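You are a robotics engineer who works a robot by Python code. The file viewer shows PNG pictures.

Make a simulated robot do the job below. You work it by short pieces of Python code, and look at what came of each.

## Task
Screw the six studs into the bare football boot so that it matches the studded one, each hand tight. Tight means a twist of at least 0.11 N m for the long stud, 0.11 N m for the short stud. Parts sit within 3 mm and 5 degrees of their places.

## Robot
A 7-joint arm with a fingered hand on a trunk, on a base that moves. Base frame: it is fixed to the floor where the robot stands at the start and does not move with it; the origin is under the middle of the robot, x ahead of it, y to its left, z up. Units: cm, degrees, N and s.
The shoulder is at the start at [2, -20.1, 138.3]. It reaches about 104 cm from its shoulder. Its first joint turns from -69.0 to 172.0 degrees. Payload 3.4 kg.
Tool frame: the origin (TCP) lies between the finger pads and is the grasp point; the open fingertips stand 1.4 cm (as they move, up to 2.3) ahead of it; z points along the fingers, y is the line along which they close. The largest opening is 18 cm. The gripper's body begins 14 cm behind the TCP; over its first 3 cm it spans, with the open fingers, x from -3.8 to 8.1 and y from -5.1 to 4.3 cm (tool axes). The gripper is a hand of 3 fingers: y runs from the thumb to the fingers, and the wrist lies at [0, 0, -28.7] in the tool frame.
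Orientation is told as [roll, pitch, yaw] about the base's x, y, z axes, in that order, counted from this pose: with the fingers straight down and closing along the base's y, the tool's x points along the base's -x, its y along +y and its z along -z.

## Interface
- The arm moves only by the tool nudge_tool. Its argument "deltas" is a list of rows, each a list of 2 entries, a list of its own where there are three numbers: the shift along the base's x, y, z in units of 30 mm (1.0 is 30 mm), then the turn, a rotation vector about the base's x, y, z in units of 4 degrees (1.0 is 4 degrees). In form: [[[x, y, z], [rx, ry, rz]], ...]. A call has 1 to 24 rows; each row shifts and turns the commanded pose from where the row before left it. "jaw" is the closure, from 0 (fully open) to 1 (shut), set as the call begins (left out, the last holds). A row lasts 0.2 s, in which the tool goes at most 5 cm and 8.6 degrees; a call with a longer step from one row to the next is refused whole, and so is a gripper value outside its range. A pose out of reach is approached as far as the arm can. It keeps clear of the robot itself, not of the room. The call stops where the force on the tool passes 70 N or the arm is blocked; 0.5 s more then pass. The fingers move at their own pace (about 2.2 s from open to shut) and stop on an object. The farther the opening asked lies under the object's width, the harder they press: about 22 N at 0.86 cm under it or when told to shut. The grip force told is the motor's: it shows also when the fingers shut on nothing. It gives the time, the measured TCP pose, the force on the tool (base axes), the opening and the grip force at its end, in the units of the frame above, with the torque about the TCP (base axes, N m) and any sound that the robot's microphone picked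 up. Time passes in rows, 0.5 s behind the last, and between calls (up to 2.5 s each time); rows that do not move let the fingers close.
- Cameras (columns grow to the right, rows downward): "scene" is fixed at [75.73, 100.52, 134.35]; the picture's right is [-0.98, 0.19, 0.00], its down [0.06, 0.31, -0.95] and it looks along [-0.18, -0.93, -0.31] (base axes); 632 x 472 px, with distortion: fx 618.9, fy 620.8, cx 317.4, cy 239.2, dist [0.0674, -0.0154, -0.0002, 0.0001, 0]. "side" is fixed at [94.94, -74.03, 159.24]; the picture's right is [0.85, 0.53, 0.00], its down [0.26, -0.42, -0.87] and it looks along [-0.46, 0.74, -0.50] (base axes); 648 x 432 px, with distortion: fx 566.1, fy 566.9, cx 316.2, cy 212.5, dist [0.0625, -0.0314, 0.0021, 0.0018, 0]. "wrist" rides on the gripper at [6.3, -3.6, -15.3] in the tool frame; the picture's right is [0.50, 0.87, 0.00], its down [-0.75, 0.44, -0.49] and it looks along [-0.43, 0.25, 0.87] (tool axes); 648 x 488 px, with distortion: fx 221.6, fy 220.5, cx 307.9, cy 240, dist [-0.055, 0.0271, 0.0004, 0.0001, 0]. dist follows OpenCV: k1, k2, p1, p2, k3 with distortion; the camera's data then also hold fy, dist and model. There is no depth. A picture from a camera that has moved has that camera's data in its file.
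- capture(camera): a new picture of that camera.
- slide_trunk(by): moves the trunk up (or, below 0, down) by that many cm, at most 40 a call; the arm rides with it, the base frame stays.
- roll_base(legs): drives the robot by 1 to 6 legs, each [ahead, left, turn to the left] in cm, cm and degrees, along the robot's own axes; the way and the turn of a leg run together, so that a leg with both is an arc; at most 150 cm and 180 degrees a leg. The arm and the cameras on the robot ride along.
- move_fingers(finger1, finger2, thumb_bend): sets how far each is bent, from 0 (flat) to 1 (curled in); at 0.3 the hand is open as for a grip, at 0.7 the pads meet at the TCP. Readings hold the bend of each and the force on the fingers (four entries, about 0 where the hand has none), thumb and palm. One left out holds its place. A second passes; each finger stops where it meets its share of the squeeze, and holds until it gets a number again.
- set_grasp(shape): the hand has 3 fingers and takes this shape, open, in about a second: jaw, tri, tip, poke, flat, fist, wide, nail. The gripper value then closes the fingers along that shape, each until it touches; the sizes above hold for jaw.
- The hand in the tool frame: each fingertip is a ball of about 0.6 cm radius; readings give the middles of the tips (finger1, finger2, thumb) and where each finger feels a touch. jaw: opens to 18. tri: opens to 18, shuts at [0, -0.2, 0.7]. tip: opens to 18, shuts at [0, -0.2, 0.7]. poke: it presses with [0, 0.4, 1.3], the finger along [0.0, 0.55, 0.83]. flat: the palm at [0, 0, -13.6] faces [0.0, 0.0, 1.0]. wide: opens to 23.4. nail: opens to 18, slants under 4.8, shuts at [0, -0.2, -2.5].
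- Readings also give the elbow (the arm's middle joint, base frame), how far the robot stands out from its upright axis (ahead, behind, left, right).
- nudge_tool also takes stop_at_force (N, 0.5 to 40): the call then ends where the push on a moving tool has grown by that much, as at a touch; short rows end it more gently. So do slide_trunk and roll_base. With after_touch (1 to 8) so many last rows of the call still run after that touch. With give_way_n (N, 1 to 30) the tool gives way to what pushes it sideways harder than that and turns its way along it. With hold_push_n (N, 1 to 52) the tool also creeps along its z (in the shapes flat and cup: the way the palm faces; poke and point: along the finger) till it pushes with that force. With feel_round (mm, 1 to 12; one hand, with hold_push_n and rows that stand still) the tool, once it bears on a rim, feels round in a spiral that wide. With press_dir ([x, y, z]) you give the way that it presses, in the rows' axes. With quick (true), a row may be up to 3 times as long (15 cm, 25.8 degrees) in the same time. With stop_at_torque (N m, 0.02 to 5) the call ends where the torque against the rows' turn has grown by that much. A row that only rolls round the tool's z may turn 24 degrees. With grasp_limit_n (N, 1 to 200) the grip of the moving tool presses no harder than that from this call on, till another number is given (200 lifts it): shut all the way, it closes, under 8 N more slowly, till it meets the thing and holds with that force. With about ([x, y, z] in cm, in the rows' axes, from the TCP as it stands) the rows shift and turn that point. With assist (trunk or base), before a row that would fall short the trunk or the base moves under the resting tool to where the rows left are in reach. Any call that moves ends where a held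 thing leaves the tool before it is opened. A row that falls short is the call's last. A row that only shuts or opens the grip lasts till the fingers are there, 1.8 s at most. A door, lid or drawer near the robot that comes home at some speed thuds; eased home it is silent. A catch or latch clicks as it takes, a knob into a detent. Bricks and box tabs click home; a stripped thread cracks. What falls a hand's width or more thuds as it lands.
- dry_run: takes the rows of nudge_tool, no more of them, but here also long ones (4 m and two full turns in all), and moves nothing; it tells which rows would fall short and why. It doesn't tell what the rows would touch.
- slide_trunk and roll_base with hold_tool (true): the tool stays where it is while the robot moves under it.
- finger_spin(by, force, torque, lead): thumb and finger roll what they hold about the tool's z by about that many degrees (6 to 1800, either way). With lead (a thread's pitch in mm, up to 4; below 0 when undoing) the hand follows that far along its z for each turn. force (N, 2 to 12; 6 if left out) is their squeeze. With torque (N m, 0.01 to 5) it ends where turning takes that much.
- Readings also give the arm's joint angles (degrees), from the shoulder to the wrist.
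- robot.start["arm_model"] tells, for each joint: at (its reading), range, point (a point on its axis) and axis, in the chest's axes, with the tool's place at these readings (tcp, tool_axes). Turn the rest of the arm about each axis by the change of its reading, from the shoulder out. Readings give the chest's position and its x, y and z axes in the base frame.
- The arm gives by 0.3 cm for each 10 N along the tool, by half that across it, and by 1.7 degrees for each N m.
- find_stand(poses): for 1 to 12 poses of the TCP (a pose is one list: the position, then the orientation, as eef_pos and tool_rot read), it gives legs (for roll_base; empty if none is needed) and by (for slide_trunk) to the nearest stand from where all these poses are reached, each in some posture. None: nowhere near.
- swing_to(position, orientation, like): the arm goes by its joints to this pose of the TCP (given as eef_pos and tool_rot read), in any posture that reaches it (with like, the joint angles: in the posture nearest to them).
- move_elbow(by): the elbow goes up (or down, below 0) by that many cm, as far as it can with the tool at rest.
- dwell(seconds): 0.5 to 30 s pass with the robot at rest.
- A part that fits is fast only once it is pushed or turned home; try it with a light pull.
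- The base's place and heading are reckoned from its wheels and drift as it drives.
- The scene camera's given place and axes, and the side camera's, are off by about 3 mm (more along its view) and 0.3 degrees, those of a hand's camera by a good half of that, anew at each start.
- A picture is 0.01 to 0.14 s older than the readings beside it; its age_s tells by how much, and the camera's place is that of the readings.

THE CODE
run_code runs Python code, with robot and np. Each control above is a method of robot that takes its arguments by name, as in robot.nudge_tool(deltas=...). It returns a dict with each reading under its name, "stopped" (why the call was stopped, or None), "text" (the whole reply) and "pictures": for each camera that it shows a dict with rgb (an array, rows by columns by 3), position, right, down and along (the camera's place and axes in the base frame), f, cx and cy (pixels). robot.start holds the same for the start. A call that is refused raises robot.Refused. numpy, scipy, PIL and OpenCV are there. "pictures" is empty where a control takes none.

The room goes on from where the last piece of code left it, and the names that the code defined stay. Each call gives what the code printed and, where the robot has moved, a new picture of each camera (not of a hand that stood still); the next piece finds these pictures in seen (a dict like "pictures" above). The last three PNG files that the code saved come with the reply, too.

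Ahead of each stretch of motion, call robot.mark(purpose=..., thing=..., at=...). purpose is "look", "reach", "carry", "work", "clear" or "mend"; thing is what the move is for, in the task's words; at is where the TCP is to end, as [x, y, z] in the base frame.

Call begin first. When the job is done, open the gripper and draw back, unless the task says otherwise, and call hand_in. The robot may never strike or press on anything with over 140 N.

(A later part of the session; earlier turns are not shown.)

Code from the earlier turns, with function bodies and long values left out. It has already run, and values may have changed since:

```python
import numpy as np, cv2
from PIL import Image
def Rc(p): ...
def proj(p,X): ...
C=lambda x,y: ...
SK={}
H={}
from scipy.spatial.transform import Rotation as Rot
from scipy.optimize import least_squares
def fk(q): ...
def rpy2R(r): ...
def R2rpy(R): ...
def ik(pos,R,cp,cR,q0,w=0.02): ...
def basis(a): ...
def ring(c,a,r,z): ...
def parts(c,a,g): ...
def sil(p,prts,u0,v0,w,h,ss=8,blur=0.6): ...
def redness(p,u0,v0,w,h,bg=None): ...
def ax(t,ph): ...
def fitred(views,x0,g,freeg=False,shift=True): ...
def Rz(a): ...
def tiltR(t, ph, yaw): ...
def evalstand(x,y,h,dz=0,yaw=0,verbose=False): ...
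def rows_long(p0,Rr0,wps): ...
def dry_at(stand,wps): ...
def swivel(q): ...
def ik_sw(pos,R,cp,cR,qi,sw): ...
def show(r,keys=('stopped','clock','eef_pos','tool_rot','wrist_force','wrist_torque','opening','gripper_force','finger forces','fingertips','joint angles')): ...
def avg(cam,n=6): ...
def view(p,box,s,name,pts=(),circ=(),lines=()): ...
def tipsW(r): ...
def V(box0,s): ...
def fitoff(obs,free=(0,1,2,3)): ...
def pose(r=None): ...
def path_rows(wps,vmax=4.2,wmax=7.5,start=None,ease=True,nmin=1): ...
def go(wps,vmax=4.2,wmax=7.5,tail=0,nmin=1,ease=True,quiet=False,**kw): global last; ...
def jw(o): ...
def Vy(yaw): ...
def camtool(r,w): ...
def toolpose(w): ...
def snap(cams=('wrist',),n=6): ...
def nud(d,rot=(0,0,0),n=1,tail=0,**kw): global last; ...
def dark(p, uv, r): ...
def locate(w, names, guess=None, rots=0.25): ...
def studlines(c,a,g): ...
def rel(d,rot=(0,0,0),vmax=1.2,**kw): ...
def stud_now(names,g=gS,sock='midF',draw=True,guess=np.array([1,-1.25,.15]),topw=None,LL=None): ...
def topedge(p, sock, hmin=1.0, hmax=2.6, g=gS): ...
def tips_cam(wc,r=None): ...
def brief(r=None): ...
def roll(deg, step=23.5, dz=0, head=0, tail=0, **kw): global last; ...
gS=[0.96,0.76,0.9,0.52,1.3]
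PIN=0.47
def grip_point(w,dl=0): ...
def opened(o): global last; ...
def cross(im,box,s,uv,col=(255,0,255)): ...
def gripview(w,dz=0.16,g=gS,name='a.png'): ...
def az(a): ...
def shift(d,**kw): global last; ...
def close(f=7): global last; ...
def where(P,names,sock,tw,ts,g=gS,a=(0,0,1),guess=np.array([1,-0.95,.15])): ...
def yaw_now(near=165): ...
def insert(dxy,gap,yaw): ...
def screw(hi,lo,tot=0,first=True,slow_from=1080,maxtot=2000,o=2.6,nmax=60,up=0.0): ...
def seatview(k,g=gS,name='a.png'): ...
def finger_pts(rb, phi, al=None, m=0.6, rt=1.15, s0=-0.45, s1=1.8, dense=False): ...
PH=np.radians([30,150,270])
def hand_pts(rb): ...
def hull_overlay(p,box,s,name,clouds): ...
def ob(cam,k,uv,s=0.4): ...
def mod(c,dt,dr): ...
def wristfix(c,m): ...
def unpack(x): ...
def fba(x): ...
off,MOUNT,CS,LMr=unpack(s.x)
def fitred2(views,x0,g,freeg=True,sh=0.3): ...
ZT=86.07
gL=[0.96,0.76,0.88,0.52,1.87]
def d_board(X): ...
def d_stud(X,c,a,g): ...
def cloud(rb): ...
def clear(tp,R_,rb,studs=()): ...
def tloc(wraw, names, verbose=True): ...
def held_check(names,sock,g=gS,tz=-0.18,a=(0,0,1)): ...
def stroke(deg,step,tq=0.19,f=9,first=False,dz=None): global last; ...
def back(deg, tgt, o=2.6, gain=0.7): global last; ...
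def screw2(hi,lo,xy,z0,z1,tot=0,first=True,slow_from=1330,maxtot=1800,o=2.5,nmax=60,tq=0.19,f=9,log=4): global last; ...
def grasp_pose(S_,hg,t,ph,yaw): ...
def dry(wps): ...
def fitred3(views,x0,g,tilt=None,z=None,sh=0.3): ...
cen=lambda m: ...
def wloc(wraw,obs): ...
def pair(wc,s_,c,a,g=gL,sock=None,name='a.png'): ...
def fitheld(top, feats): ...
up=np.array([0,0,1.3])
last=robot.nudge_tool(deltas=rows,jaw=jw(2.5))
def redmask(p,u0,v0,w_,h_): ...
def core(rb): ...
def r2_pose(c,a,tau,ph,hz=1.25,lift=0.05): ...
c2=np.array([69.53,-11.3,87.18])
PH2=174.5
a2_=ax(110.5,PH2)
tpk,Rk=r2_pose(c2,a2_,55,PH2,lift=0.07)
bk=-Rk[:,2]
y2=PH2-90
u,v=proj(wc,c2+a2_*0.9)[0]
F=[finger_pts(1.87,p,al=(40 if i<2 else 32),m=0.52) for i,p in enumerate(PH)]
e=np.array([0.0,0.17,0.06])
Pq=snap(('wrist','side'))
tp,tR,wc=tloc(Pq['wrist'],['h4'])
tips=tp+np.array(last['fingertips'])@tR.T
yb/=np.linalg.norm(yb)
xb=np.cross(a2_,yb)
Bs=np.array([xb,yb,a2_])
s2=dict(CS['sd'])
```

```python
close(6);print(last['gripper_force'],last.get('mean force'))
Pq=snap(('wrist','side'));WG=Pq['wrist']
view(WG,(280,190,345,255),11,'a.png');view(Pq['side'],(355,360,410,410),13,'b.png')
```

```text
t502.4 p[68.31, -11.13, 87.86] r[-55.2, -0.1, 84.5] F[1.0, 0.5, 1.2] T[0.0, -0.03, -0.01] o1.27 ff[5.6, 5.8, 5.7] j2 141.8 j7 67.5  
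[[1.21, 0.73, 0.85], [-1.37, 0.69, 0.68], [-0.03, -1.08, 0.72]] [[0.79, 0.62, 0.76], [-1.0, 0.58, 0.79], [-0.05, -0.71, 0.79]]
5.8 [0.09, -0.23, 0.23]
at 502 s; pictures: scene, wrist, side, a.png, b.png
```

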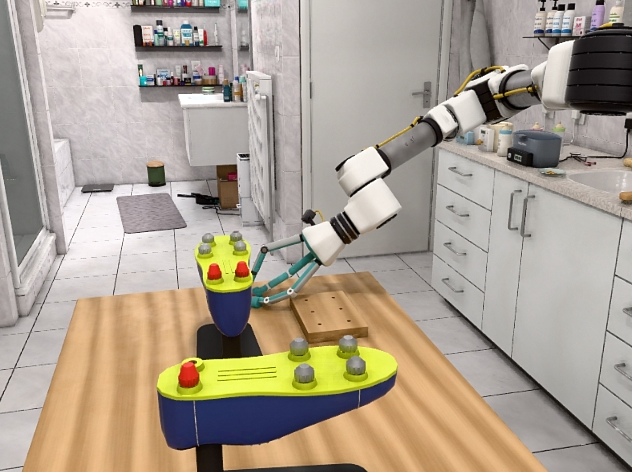

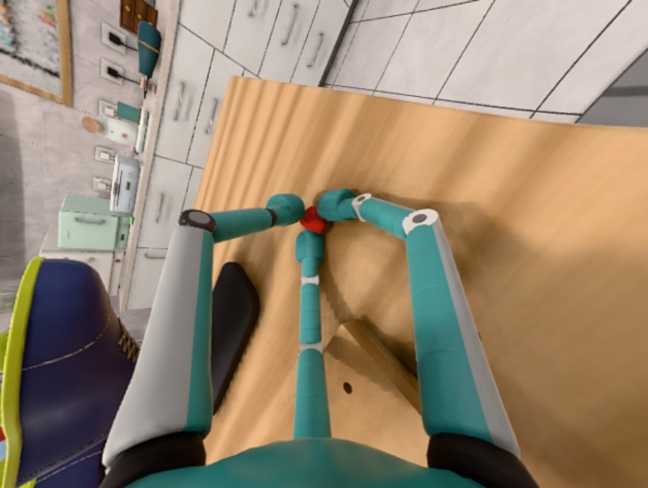

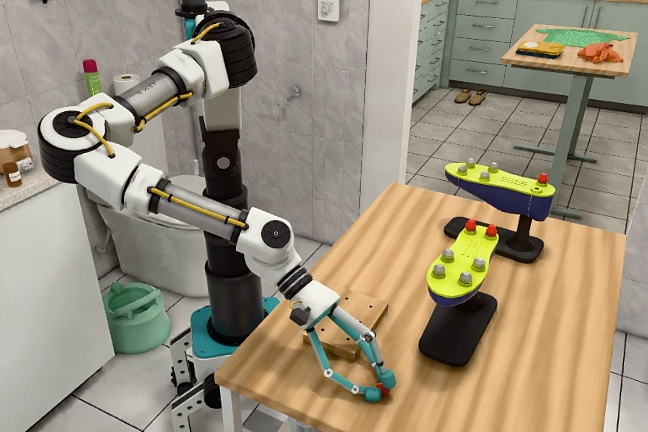

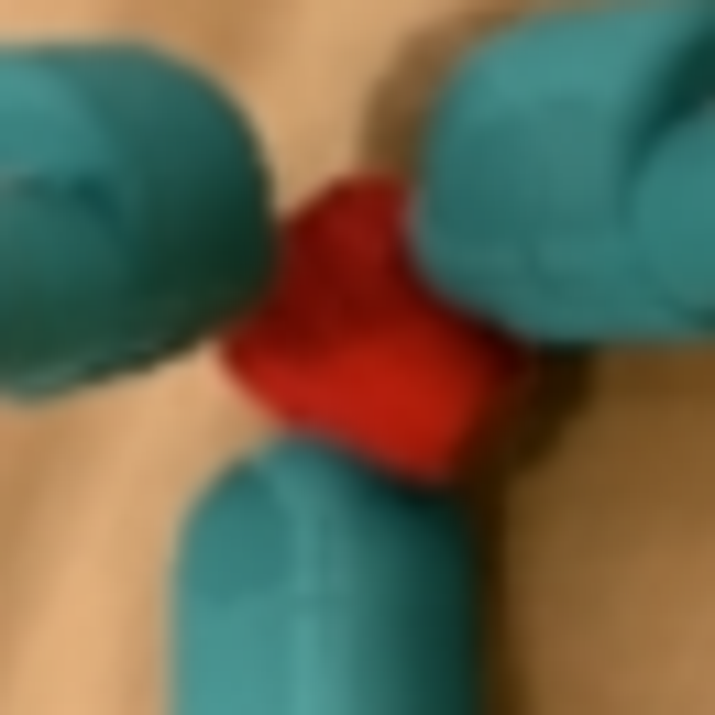

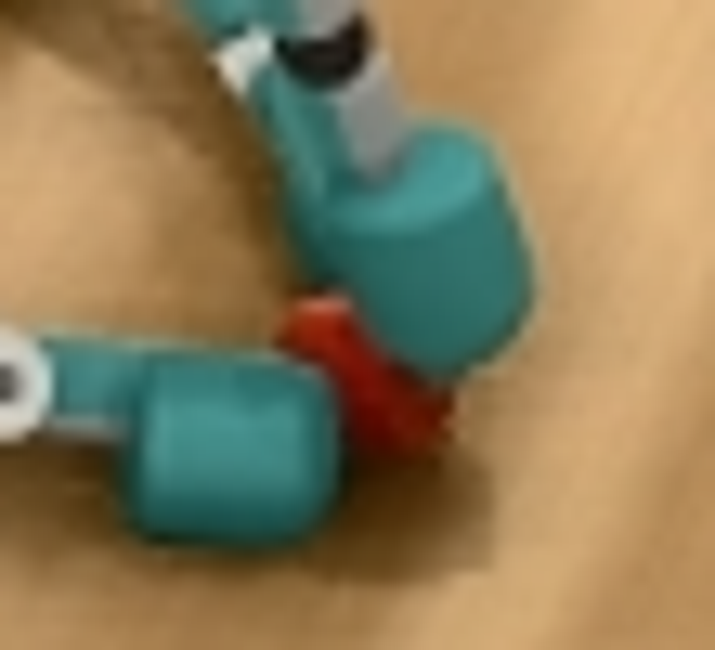

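```python
PT=np.array([0,0.7,0.74]);p_,R_=pose();Pp=p_+R_@PT;print(Pp)
def at(P,tau): R=tiltR(tau,PH2,y2);return (np.array(P,float)-R@PT,R)
robot.mark(purpose="carry",thing="long stud",at=[float(x) for x in at([65,-12.5,87.6],-18)[0]])
go([at(Pp+[0,0,1.0],54),at([67.3,-11.6,88.8],35),at([66,-12.1,88.8],5),at([65,-12.5,88.3],-17)],vmax=0.8,wmax=6,quiet=True);brief();print(last['fingertips'],last.get('touch'),last['joint angles'])
Pq=snap(('wrist','side','scene'));print({k:proj(wristfix(Pq['wrist'],MOUNT),LMr[k])[0].round() for k in H})
a_=view(Pq['wrist'],(285,192,337,244),11,None);s2=dict(CS['sd']);s2['rgb']=Pq['side']['rgb'];u,v=proj(s2,[65,-12.5,88])[0];b_=view(s2,(u-22,v-22,u+22,v+22),13,None)
s_=dict(CS['sc']);s_['rgb']=Pq['scene']['rgb'];u,v=proj(s_,[65,-12.5,88])[0];c_=view(s_,(u-22,v-22,u+22,v+22),13,None)
o=Image.new('RGB',(572*3,572));o.paste(a_,(0,0));o.paste(b_,(572,0));o.paste(c_,(1144,0));o.save('a.png')
```

```text
[ 68.51735943 -11.14821807  86.86286903]
t506.6 p[65.79, -12.52, 88.74] r[17.0, 0.2, 84.3] F[-0.5, -0.1, 0.2] T[-0.03, -0.02, 0.01] o1.27 ff[6.0, 6.0, 4.6] j2 103.5 j7 -0.8  
[[1.21, 0.77, 0.73], [-1.4, 0.81, 0.69], [0.02, -0.96, 0.71]] [[0.78, 0.61, 0.78], [-0.96, 0.67, 0.8], [-0.02, -0.63, 0.83]] [42.9, 103.5, -86.8, 61.1, -57.3, 76.2, -0.8]
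{'h1': array([371., 292.]), 'h2': array([351., 319.]), 'h3': array([333., 341.]), 'h4': array([334., 290.]), 'h5': array([315., 319.]), 'h6': array([300., 342.])}
at 507 s; pictures: scene, wrist, side, a.png
```

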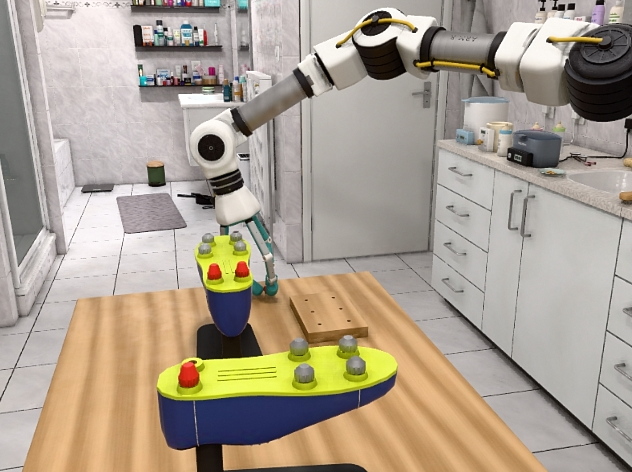

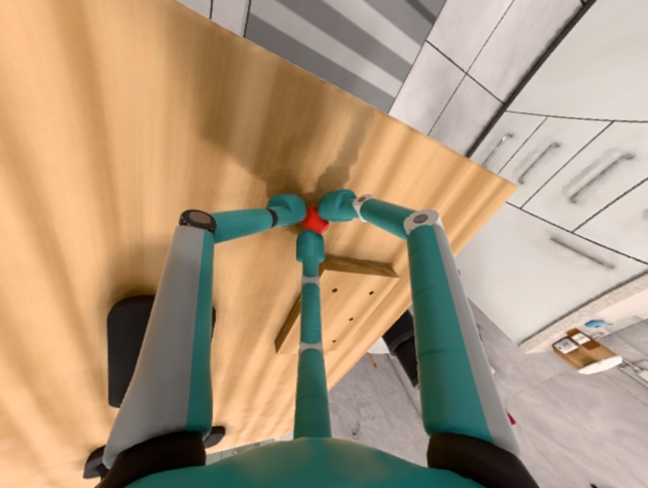

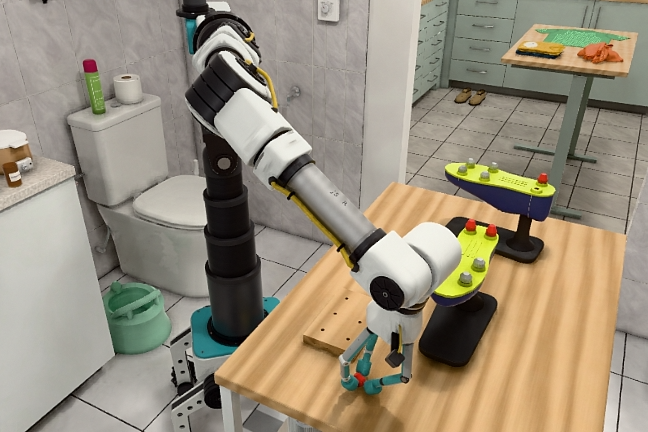

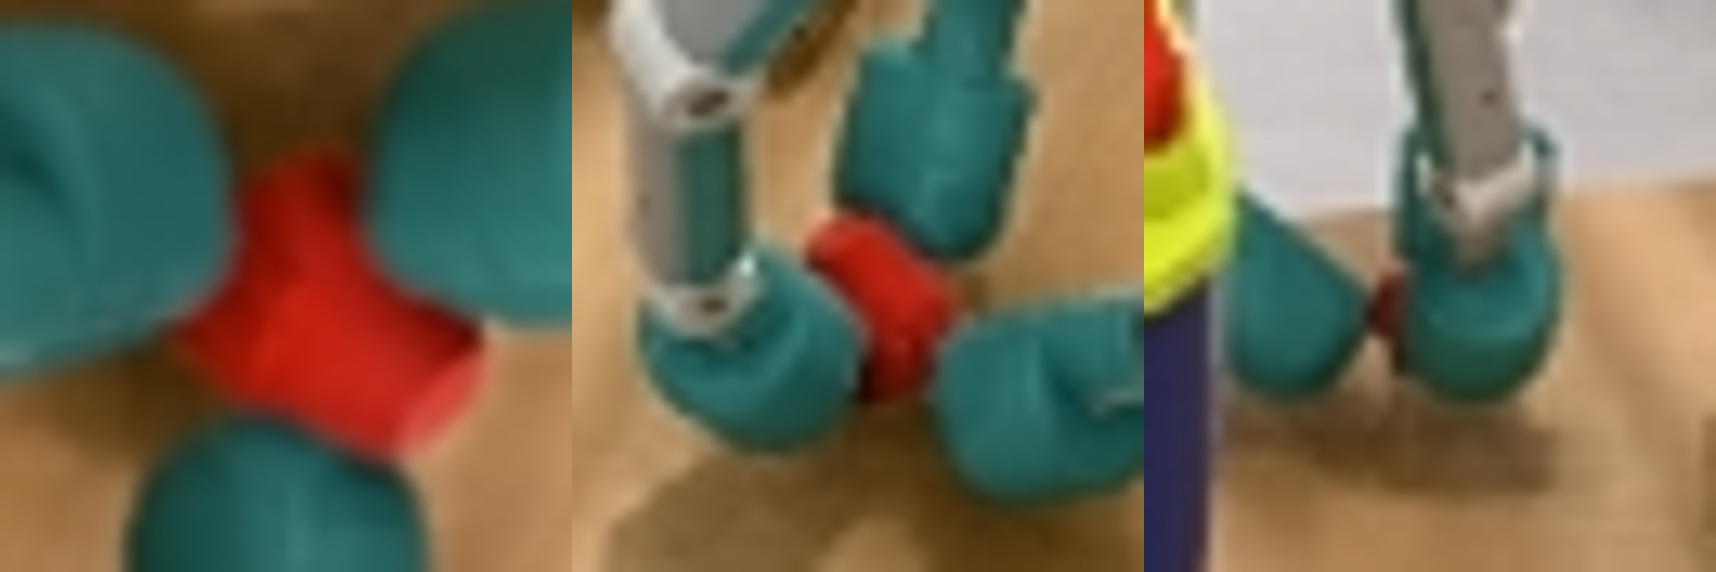

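```python
def fitred4(views,x0,g=gL,sh=0.3):
    D=[(p,int(uv[0])-hx,int(uv[1])-hy,2*hx+1,2*hy+1) for p,uv,(hx,hy) in views];M=[redmask(*d) for d in D];W=[]
    for p,u0,v0,w_,h_ in D:
        a=p['rgb'][v0:v0+h_,u0:u0+w_].astype(float);teal=(a[...,1]>a[...,0]+3).astype(np.uint8);W.append(cv2.dilate(teal,np.ones((3,3),np.uint8)).astype(bool))
    def f(x):
        pr=parts(x[:3],ax(x[3],x[4]),g);out=[]
        for i,(p,u0,v0,w_,h_) in enumerate(D):
            du=x[5+2*i:7+2*i];r=sil(p,pr,u0+du[0],v0+du[1],w_,h_,blur=0.5)-M[i];out.append(np.where(W[i],np.minimum(r,0),r).ravel())
        out.append(x[5:]/sh*0.7);return np.concatenate(out)
    x=np.r_[x0,np.zeros(2*len(D))];st=np.r_[[0.03]*3,2,2,[0.2]*2*len(D)]
    def J(x): return np.array([(f(x+np.eye(len(x))[i]*st[i])-f(x-np.eye(len(x))[i]*st[i]))/(2*st[i]) for i in range(len(x))]).T
    s=least_squares(f,x,jac=J,x_scale=st,max_nfev=25);return s.x,s.cost
tp,tR,wc=tloc(Pq['wrist'],['h1','h2','h3','h4'])
P_=tp+tR@PT
for t0_ in(28,40):
    x,c=fitred4([(wc,(314,219),(19,19)),(s2,proj(s2,P_)[0],(11,12)),(s_,proj(s_,P_)[0],(11,11))],[*(P_-1.15*ax(t0_,PH2)),t0_,PH2]);print(x.round(2),c)
c3,a3=x[:3],ax(*x[3:5]);print('lowest',[round(float(r_[:,2].min()-ZT),2) for r_ in studlines(c3,a3,gL)],'tips',(tp+np.array(last['fingertips'])@tR.T)[:,2]-ZT)
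u,v=proj(s2,P_)[0];o=Image.new('RGB',(572*2,572));o.paste(view(wc,(285,192,337,244),11,None,lines=studlines(c3,a3,gL)),(0,0));o.paste(view(s2,(u-13,v-13,u+13,v+13),22,None,lines=studlines(c3,a3,gL)),(572,0));o.save('a.png')
```

```text
tool [ 65.82 -12.6   88.77] [17.   0.  84.4] corr [ 0.05 -0.06  0.04 -0.03 -0.04 -0.02] res [ 0.3 -0.2  0.  -0.1 -0.2  0.  -0.1  0.2]
[ 65.49 -12.44  87.06  42.66 171.74   0.07   0.03   0.     0.01  -0.13   0.09] 4.885654721536485
[ 65.49 -12.44  87.06  42.76 171.67   0.06   0.03  -0.     0.01  -0.13   0.09] 4.876804833012181
lowest [0.34, 0.9, 2.01, 0.48] tips [2.22495279 2.27448533 1.73840241]
at 507 s; pictures: a.png
```

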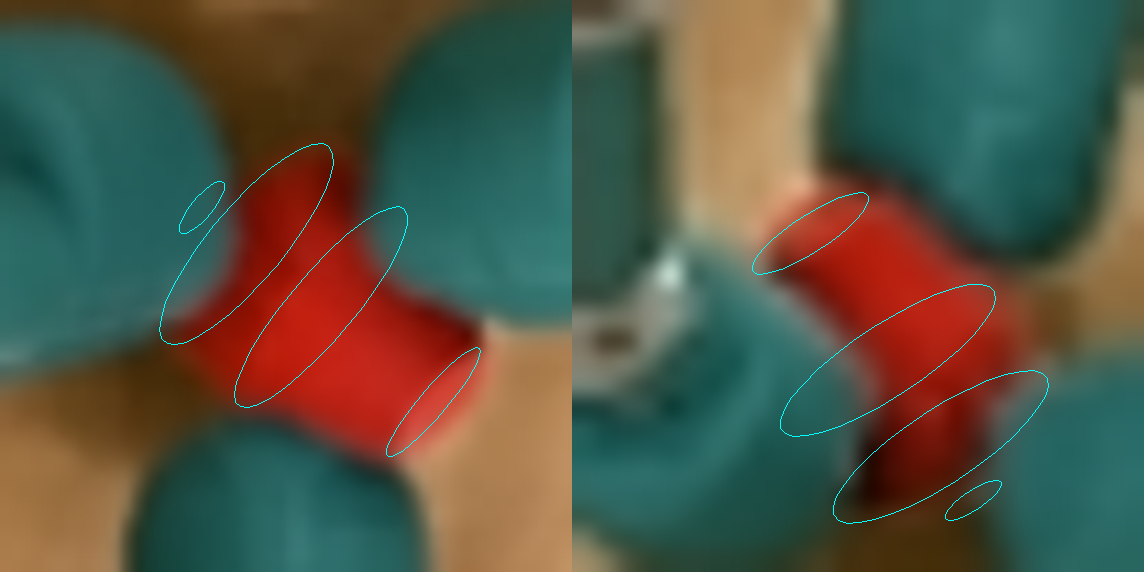

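```python
p_,R_=pose();Pp=p_+R_@PT
go([at(Pp+[0,0,-0.15],-21.5),at(Pp+[0,0,-0.8],-21.5)],vmax=0.1,wmax=3,ease=False,quiet=True,stop_at_force=1.8);brief();print('down',round((pose()[0]+pose()[1]@PT-Pp)[2],2),last.get('touch'))
Pq=snap(('wrist',));tp,tR,wc=tloc(Pq['wrist'],['h1','h2','h3','h4'])
view(wc,(285,192,337,244),11,'a.png')
```

```text
t508.8 p[65.83, -12.48, 87.97] r[21.7, -0.1, 84.6] F[0.0, 0.2, 1.2] T[0.03, 0.04, -0.01] o1.28 ff[6.8, 6.5, 4.3] j2 98.7 j7 -3.8  
down -0.7 [[0.82, 0.69, 0.83], [-0.73, 0.72, 0.78], [0.0, -0.57, 0.7]]
tool [ 65.7  -12.67  88.02] [21.6 -0.1 84.7] corr [ 0.02 -0.01  0.02 -0.02 -0.03  0.01] res [ 0.1 -0.1 -0.  -0.1 -0.1  0.  -0.   0.2]
at 509 s; pictures: scene, wrist, side, a.png
```

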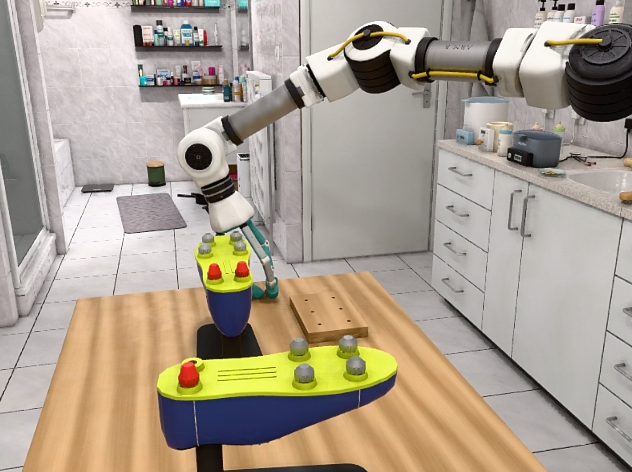

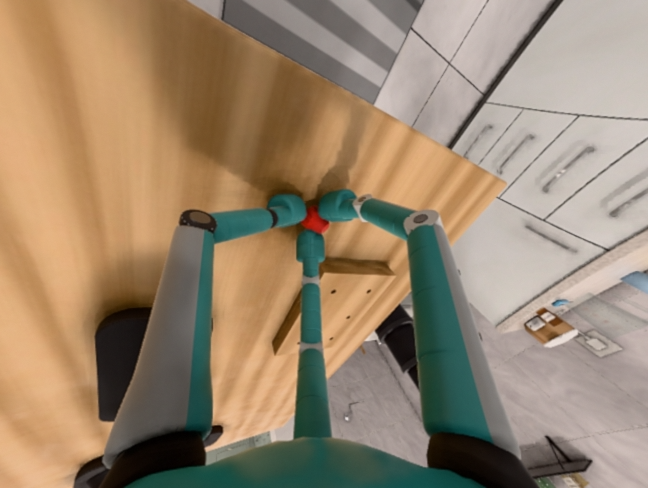

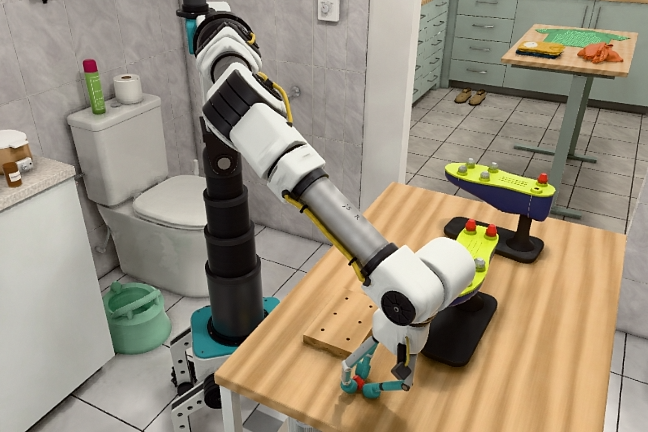

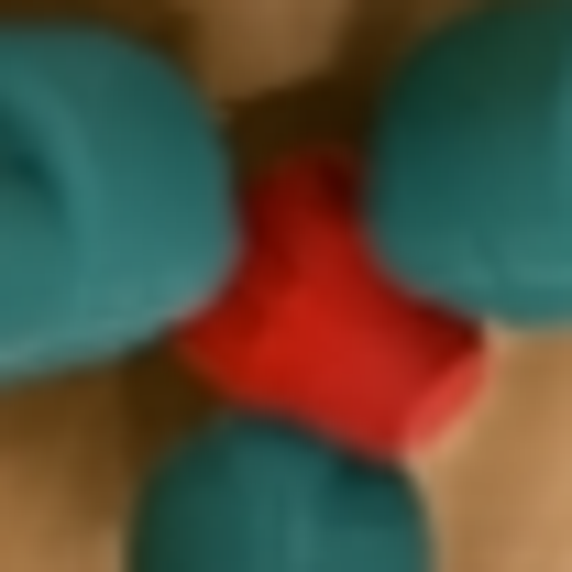

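```python
robot.mark(purpose="clear",thing="long stud",at=[float(x) for x in pose()[0]])
opened(2.8);brief();print(last['fingertips'])
Pq=snap(('wrist','side','scene'));tp,tR,wc=tloc(Pq['wrist'],['h1','h2','h3','h4'])
s2['rgb']=Pq['side']['rgb'];s_['rgb']=Pq['scene']['rgb'];P_=tp+tR@PT
x,c=fitred4([(wc,(314,219),(19,19)),(s2,proj(s2,P_)[0],(11,12)),(s_,proj(s_,P_)[0],(11,11))],[65.4,-12.5,86.55,34,PH2]);print(x.round(2),c)
c3,a3=x[:3],ax(*x[3:5]);print('lowest',[round(float(r_[:,2].min()-ZT),2) for r_ in studlines(c3,a3,gL)])
u,v=proj(s2,P_)[0];o=Image.new('RGB',(572*2,572));o.paste(view(wc,(285,192,337,244),11,None,lines=studlines(c3,a3,gL)),(0,0));o.paste(view(s2,(u-13,v-13,u+13,v+13),22,None,lines=studlines(c3,a3,gL)),(572,0));o.save('a.png')
```

```text
t510.5 p[65.71, -12.71, 88.06] r[21.6, 0.0, 84.6] F[-1.7, -0.7, 4.9] T[0.02, -0.06, 0.01] o2.84 ff[0.0, 0.1, 4.4] j2 98.7 j7 -3.8  
[[1.76, 0.97, 0.73], [-1.7, 1.16, 0.71], [0.07, -1.98, 0.6]]
tool [ 65.68 -12.69  88.07] [21.6 -0.2 84.6] corr [ 0.03 -0.03  0.   -0.05 -0.06 -0.  ] res [ 0.1 -0.1  0.1 -0.1 -0.2  0.  -0.   0.2]
[ 65.24 -12.56  86.46  36.91 176.7    0.01  -0.01  -0.17  -0.15  -0.26   0.09] 8.65704715707581
lowest [-0.18, 0.43, 1.58, -0.13]
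at 511 s; pictures: scene, wrist, side, a.png
```

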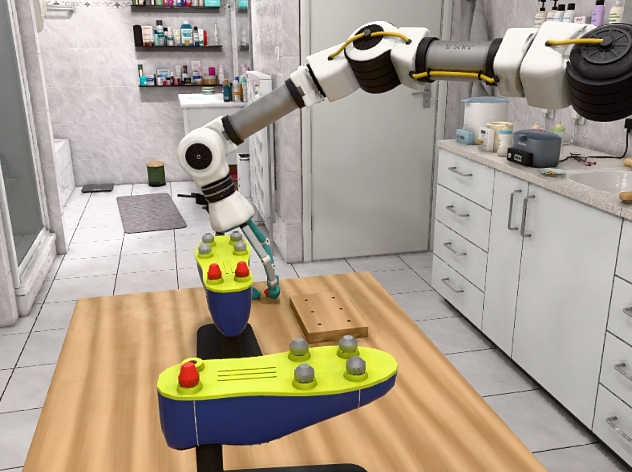

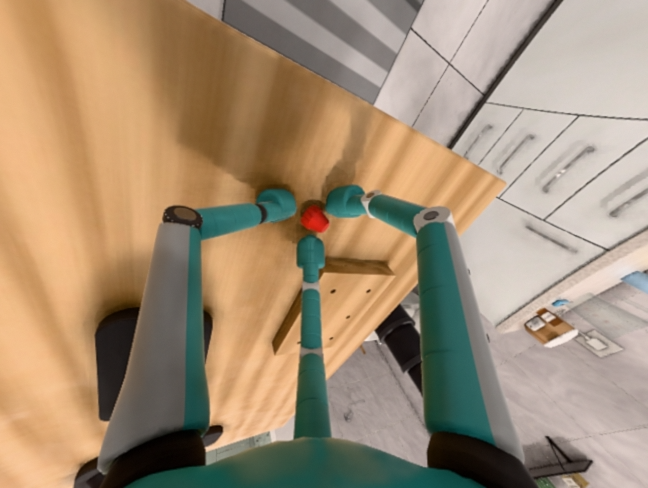

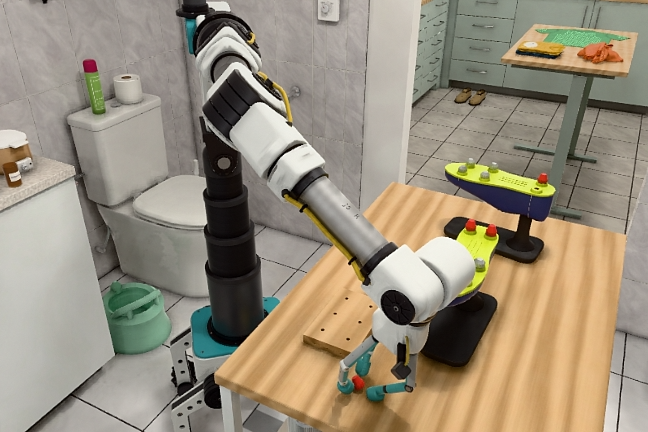

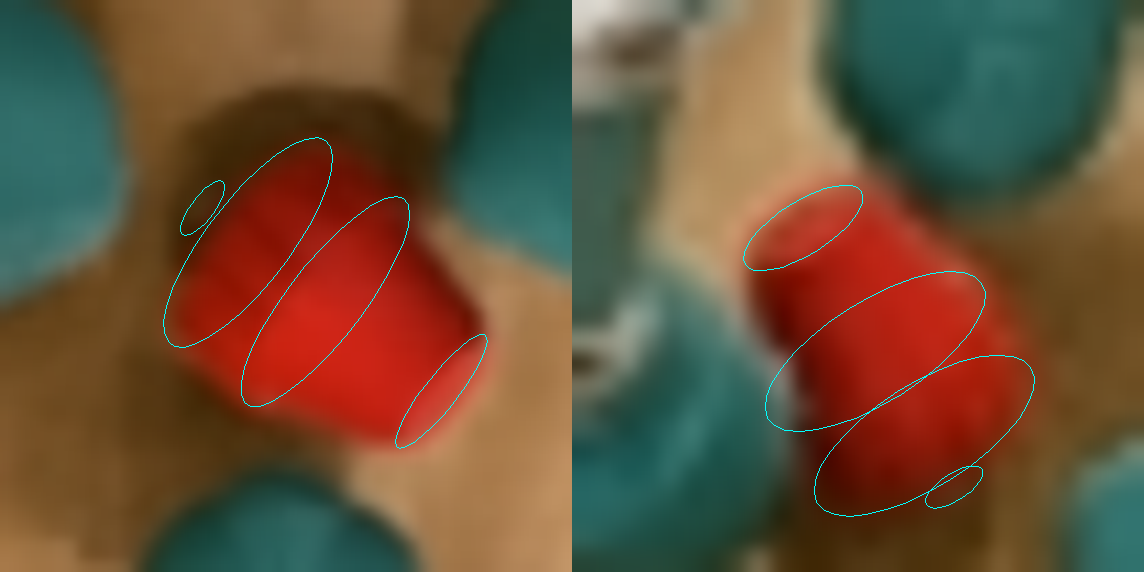

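```python
c3=np.array([65.21,-12.56,86.55]);PH3=176.5;a3=ax(33.5,PH3);S3=(c3,a3,gL)
tpg,Rg=grasp_pose(S3,1.28,33.5,PH3,PH3-90);cg=c3+a3*1.28;c0_=tp+0.72*tR[:,2];print(c0_,cg)
def cp(c,tau): R=tiltR(tau,PH3,PH3-90);return (np.array(c)-0.72*R[:,2],R)
W=[cp(c0_+[0,0,0.45],-19),cp(c0_*0.5+cg*0.5+[0,0,0.65],5),cp(cg+a3*0.35,28),cp(cg,33.5)]
rows=path_rows(W,vmax=0.6,wmax=6,start=(tp,tR));p=tp.copy();R=tR.copy()
for d_,r_ in rows:
    p=p+np.array(d_)*3;R=Rot.from_rotvec(np.array(r_)*4,degrees=True).as_matrix()@R
    Xs=[p+f@R.T for f in core(2.02)];print([round(float(d_stud(X,*S3).min()-0.6),2) for X in Xs],round(min(float(X[:,2].min()) for X in Xs)-ZT,2),round(min(float(d_board(X).min()) for X in Xs)-0.7,1))
```

```text
[ 65.41259544 -12.66111585  87.40497026] [ 64.50483839 -12.51687047  87.61737385]
[0.6, 0.46, 0.71] 0.99 3.3
[0.65, 0.5, 0.79] 1.34 3.2
[0.65, 0.51, 0.85] 1.63 3.0
[0.65, 0.53, 0.85] 1.89 2.7
[0.65, 0.55, 0.84] 2.06 2.5
[0.66, 0.58, 0.85] 1.98 2.2
[0.69, 0.63, 0.8] 1.86 1.8
[0.74, 0.71, 0.69] 1.72 1.5
[0.79, 0.78, 0.64] 1.55 1.2
[0.78, 0.78, 0.65] 1.36 0.9
[0.66, 0.66, 0.61] 1.12 0.6
[0.58, 0.58, 0.58] 0.99 0.5
at 511 s; pictures: none, as the robot has not moved
```

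```python
robot.mark(purpose="reach",thing="long stud",at=[float(x) for x in tpg])
e=pose()[0]-tp+[0,0,0.05]
go([(p+e,R) for p,R in W],vmax=0.6,wmax=6,quiet=True);brief()
Pq=snap(('wrist','side','scene'));print({k:proj(wristfix(Pq['wrist'],MOUNT),LMr[k])[0].round() for k in H})
tp,tR=toolpose(Pq['wrist']);wc=wristfix(Pq['wrist'],MOUNT)
print(tR.T@(cg-tp),tR.T@a3)
view(wc,(280,190,340,250),12,'a.png',lines=studlines(tp+tR@np.array([0,0,0.72+1.28]),-tR[:,2],gL)[:3])
```

```text
t513.5 p[64.2, -12.18, 88.08] r[-33.1, -0.4, 86.7] F[-0.7, -0.5, -0.2] T[-0.01, 0.01, 0.04] o2.79 ff[0.1, 0.0, 0.0] j2 123.6 j7 11.9  
{'h1': array([370., 375.]), 'h2': array([338., 408.]), 'h3': array([312., 434.]), 'h4': array([316., 330.]), 'h5': array([292., 366.]), 'h6': array([273., 394.])}
[ 0.06608667 -0.09197356  0.57255754] [-0.00979247  0.00635243 -0.99991879]
at 514 s; pictures: scene, wrist, side, a.png
```

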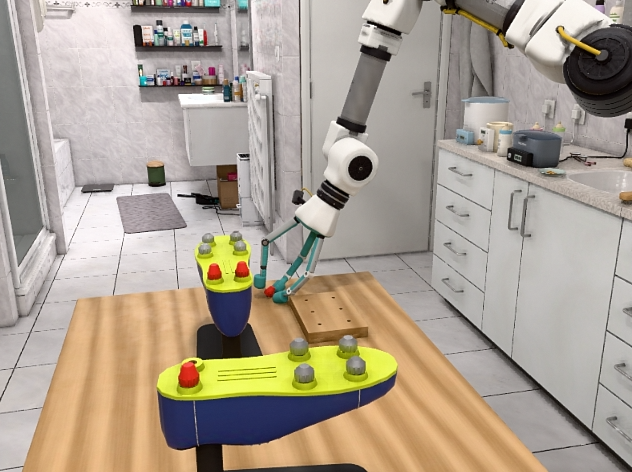

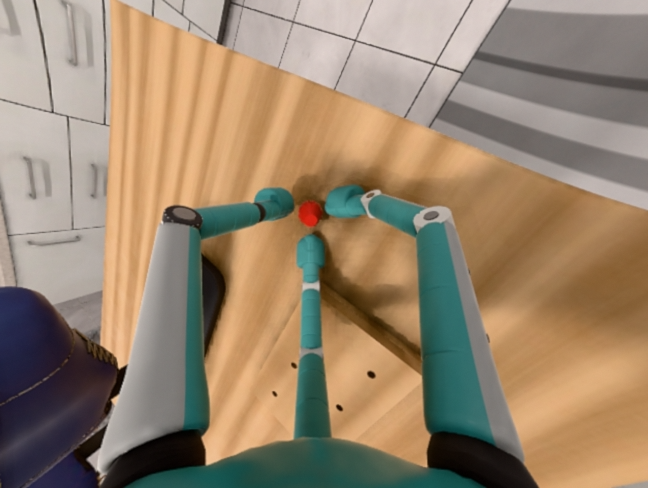

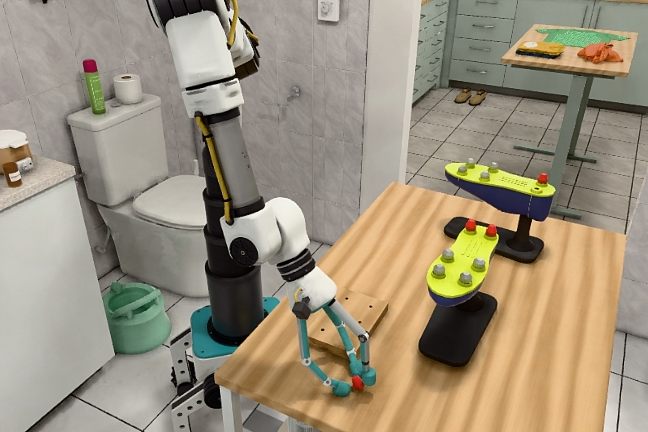

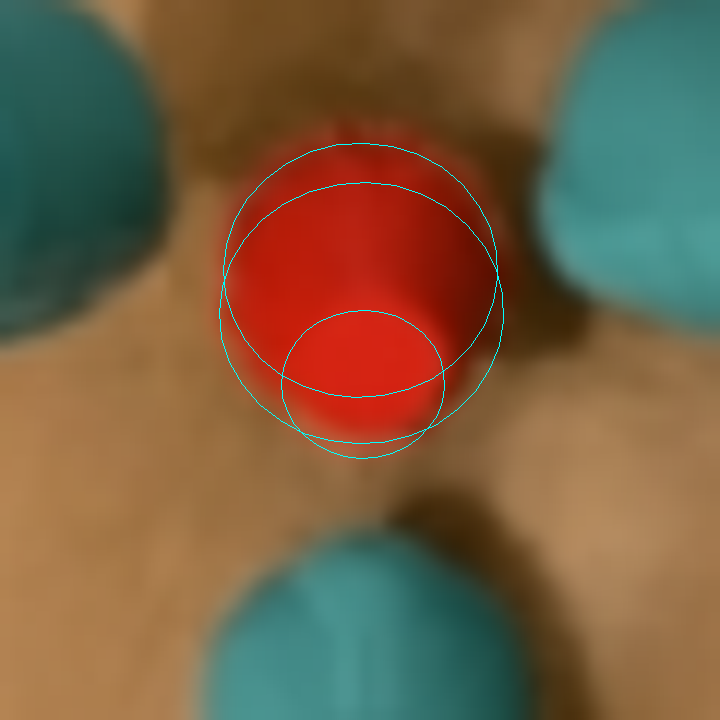

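```python
tp,tR,wc=tloc(Pq['wrist'],['h1','h2','h5','h6']);dd=tR.T@(cg-tp);print(dd)
sh_=np.array([0.866,-0.5,0])*0.19+[0,0,np.clip(dd[2]-0.72,-0.12,0.12)];print(sh_)
shift(tR@sh_);close(7)
Pq=snap(('wrist',));tp,tR,wc=tloc(Pq['wrist'],['h1','h2','h5','h6'])
view(wc,(280,190,340,250),10,'a.png',lines=studlines(tp+tR@np.array([0,0,0.72+1.3]),-tR[:,2],gL)[:3])
```

```text
tool [ 64.16 -12.4   88.13] [-33.1  -0.4  86.9] corr [ 0.03  0.02  0.08  0.07 -0.01 -0.06] res [ 0.2 -0.  -0.3 -0.  -0.   0.1  0.  -0. ]
[ 0.10222198 -0.01098809  0.62200493]
[ 0.16454    -0.095      -0.09799507]
t515.7 p[64.23, -12.41, 88.17] r[-33.2, -0.4, 86.7] F[0.6, 0.7, 0.8] T[0.01, 0.0, 0.03] o1.32 ff[5.5, 5.9, 6.2] j2 123.8 j7 12.7  
[[1.12, 0.62, 0.63], [-1.15, 0.67, 0.72], [0.01, -1.08, 0.64]] [[0.7, 0.37, 0.79], [-0.85, 0.53, 0.84], [-0.03, -0.77, 0.84]]
tool [ 64.18 -12.61  88.21] [-33.1  -0.5  86.8] corr [-0.01 -0.04  0.05  0.03 -0.02 -0.  ] res [ 0.2 -0.1 -0.1 -0.  -0.1  0.1  0.1 -0. ]
at 516 s; pictures: scene, wrist, side, a.png
```

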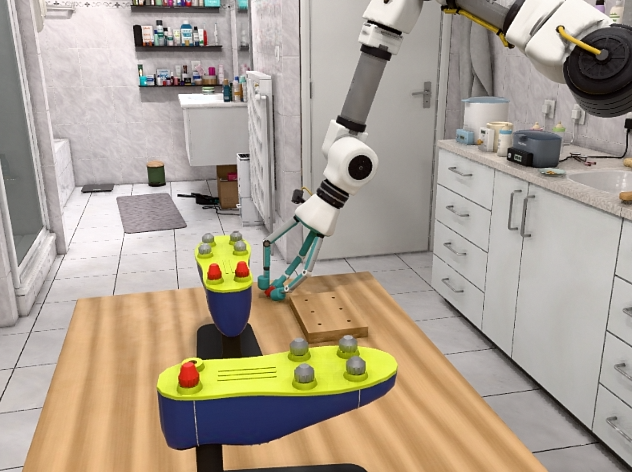

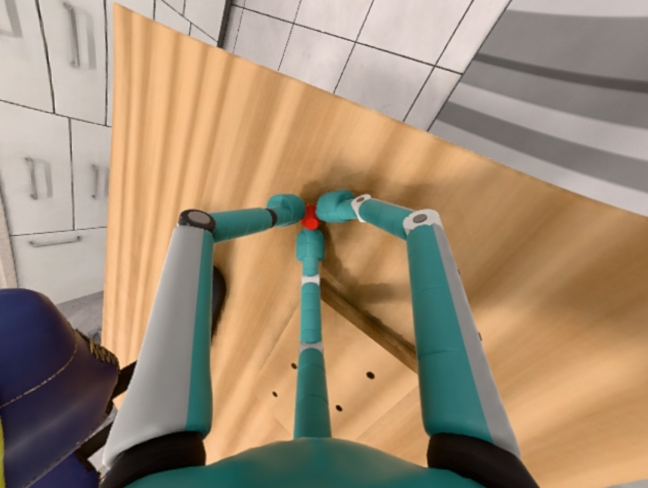

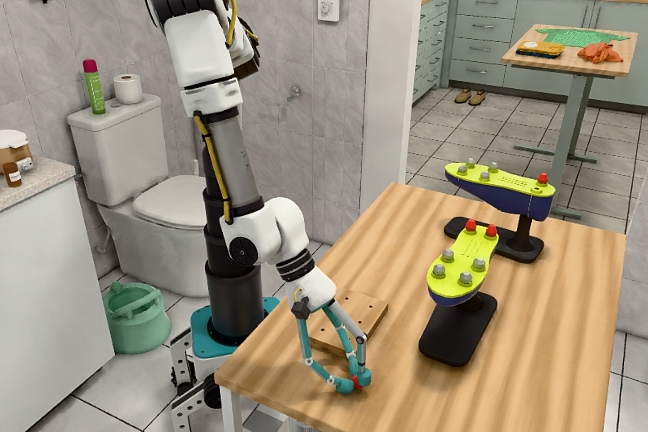

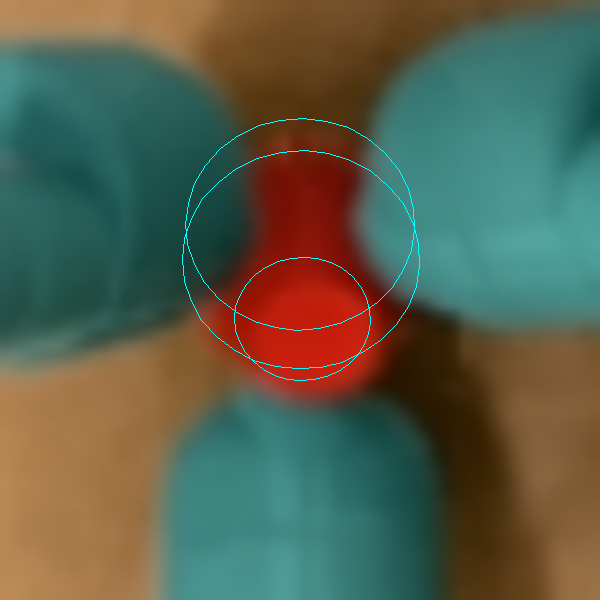

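```python
t=LMr['heelN']
robot.mark(purpose="carry",thing="long stud",at=[t[0],t[1],105.3])
p_,R_=pose()
go([(p_+[-0.8,-0.1,2.6],R_),([60.5,-8,100],tiltR(20,PH3,100)),([60,10,109],tiltR(5,PH3,115)),([72,34,111],Vy(134)),([t[0]-0.2,t[1]-0.5,108.6],Vy(138)),([t[0]+0.1,t[1],106.9],Vy(138))],quiet=True);brief();print(last.get('touch'),last['joint angles'])
Pq=snap(('wrist','scene'));wc=wristfix(Pq['wrist'],MOUNT);print({k:proj(wc,LMr[k]+[0,0,1.3])[0].round() for k in SK})
s_['rgb']=Pq['scene']['rgb'];u,v=proj(s_,t)[0];view(s_,(u-25,v-45,u+25,v+10),14,'a.png',pts=[t])
ls=sum([studlines(LMr[k],[0,0,1],gS)[1:3] for k in('toeF','toeN','midF','midN')],[])+studlines(LMr['heelF'],[0,0,1],gL)[1:3]
view(wc,(235,185,385,365),7,'b.png',lines=ls)
```

```text
t520.9 p[78.7, 42.07, 107.02] r[-0.3, 0.2, 138.1] F[0.3, -0.6, -0.6] T[0.05, -0.02, 0.01] o1.23 ff[5.4, 5.5, 5.7] j2 141.0 j7 -12.1  
[[0.71, 0.42, 0.76], [-0.75, 0.42, 0.8], [-0.01, -0.72, 0.89]] [-52.6, 141.0, 14.7, 59.9, -38.0, 69.4, -12.1]
{'toeN': array([334., 333.]), 'toeF': array([298., 336.]), 'midN': array([331., 302.]), 'midF': array([282., 307.]), 'heelN': array([309., 211.]), 'heelF': array([266., 217.])}
at 521 s; pictures: scene, wrist, side, a.png, b.png
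```

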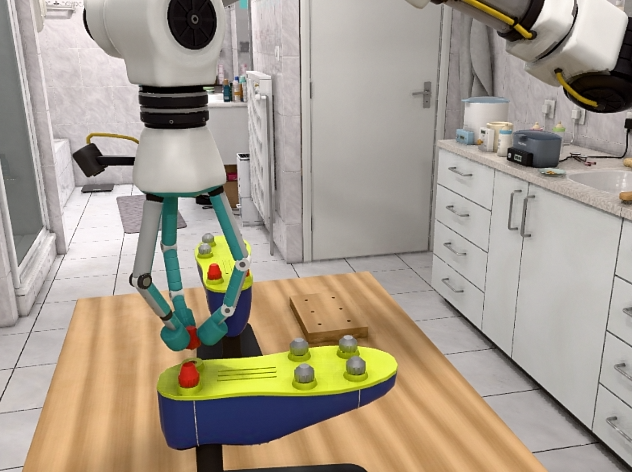

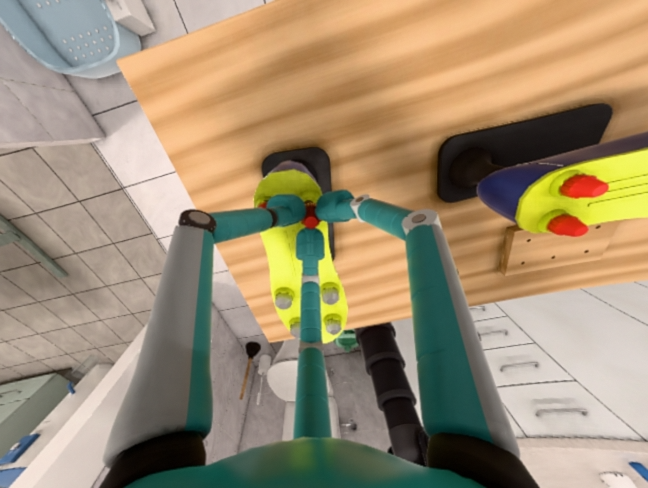

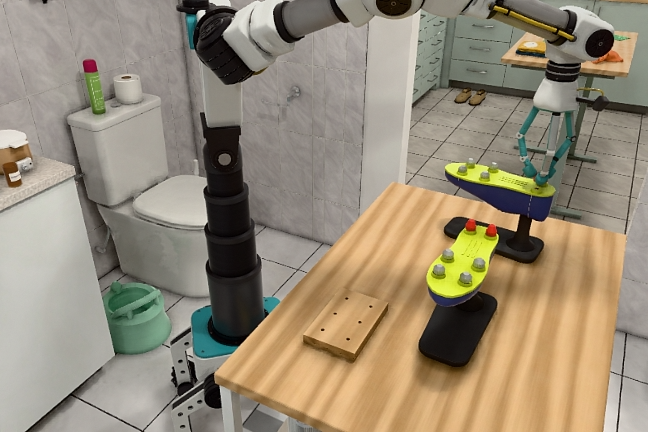

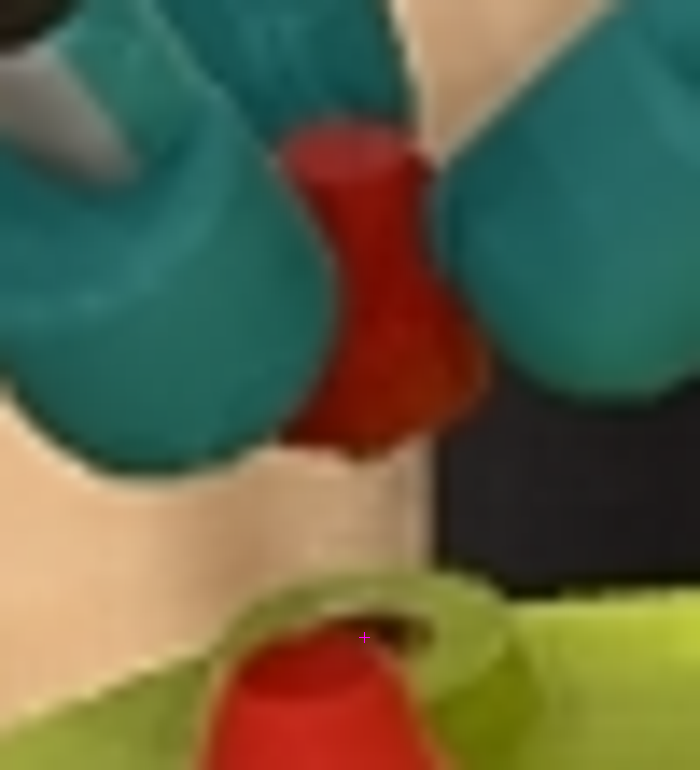

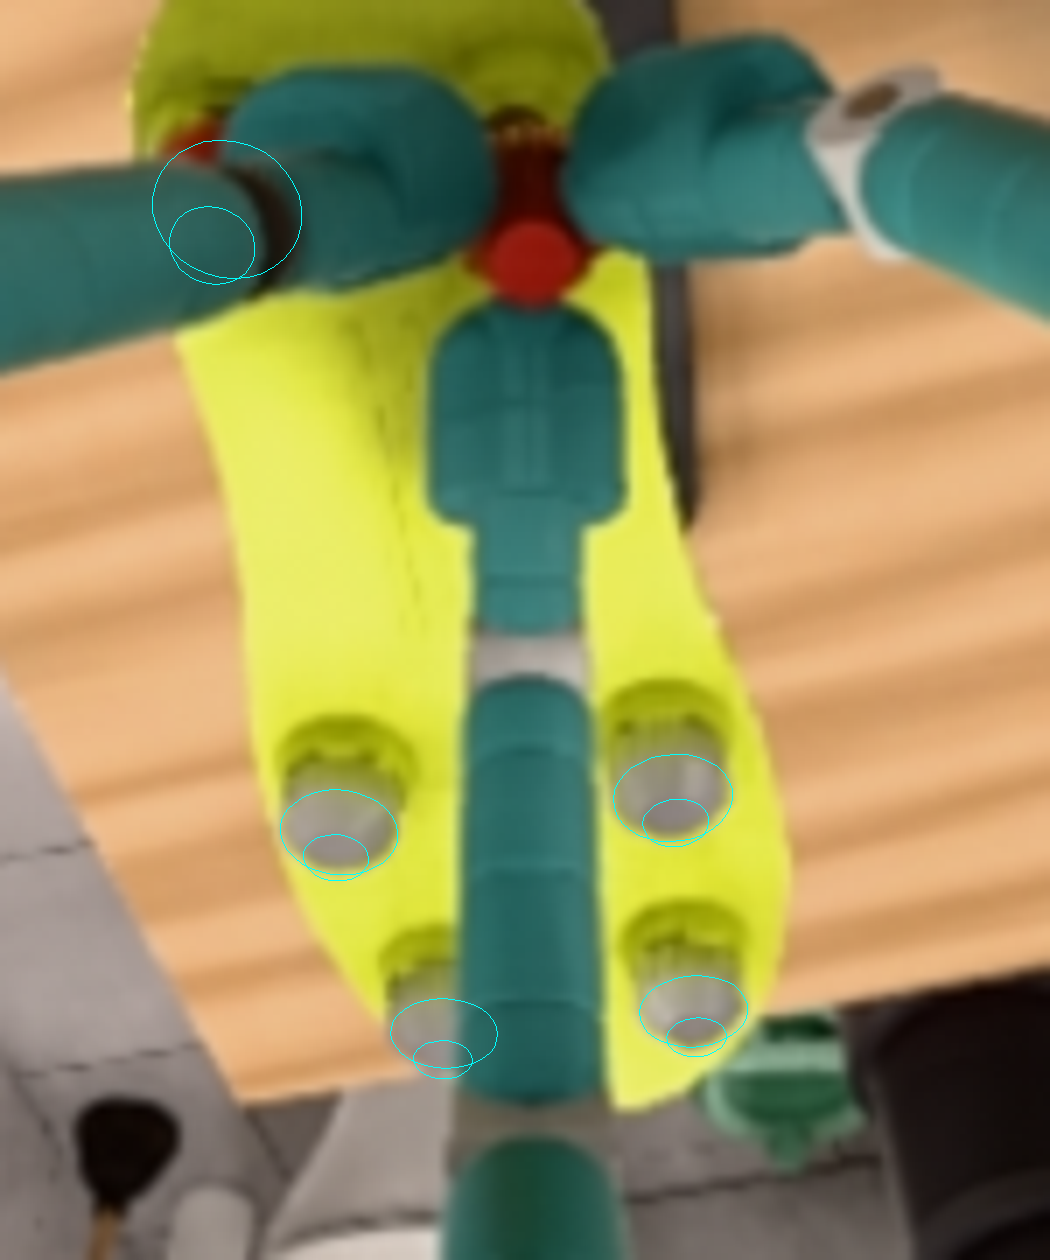

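```python
Tb=V((235,185),7);Ts=V((int(u-25),int(v-45)),14)
tp,tR,wc=wloc(Pq['wrist'],[(LMr['midF']+up,Tb(335,851)),(LMr['midN']+up,Tb(675,816)),(LMr['toeN']+up,Tb(695,1030))])
c,a,res=fitheld(t+[0,0,3.7],[(wc,1.87,Tb(533,262)),(s_,1.87,Ts(347,150)),(s_,-PIN,Ts(368,446)),(s_,0,Ts(366,392)),(wc,0,Tb(525,196))]);print(c-t,a,res.round(1),'pin',c-a*PIN-t,'tool',tp-t)
pair(wc,s_,c,a,sock=t)
```

```text
corr [-0.04  0.    0.05  0.    0.1   0.01] [ 0.  -0.  -0.   0.   0.1  0.1]
[-0.07422401 -0.08637586  1.89837762] [ 0.01134473 -0.02874327  0.99952245] [ 0.1  0.5 -0.6  0.2 -0.4  0.5 -0.6  0.1  0.5  0.9  0.  -0. ] pin [-0.07955603 -0.07286652  1.42860207] tool [ 0.02305336 -0.07970305  3.88890242]
at 521 s; pictures: a.png
```

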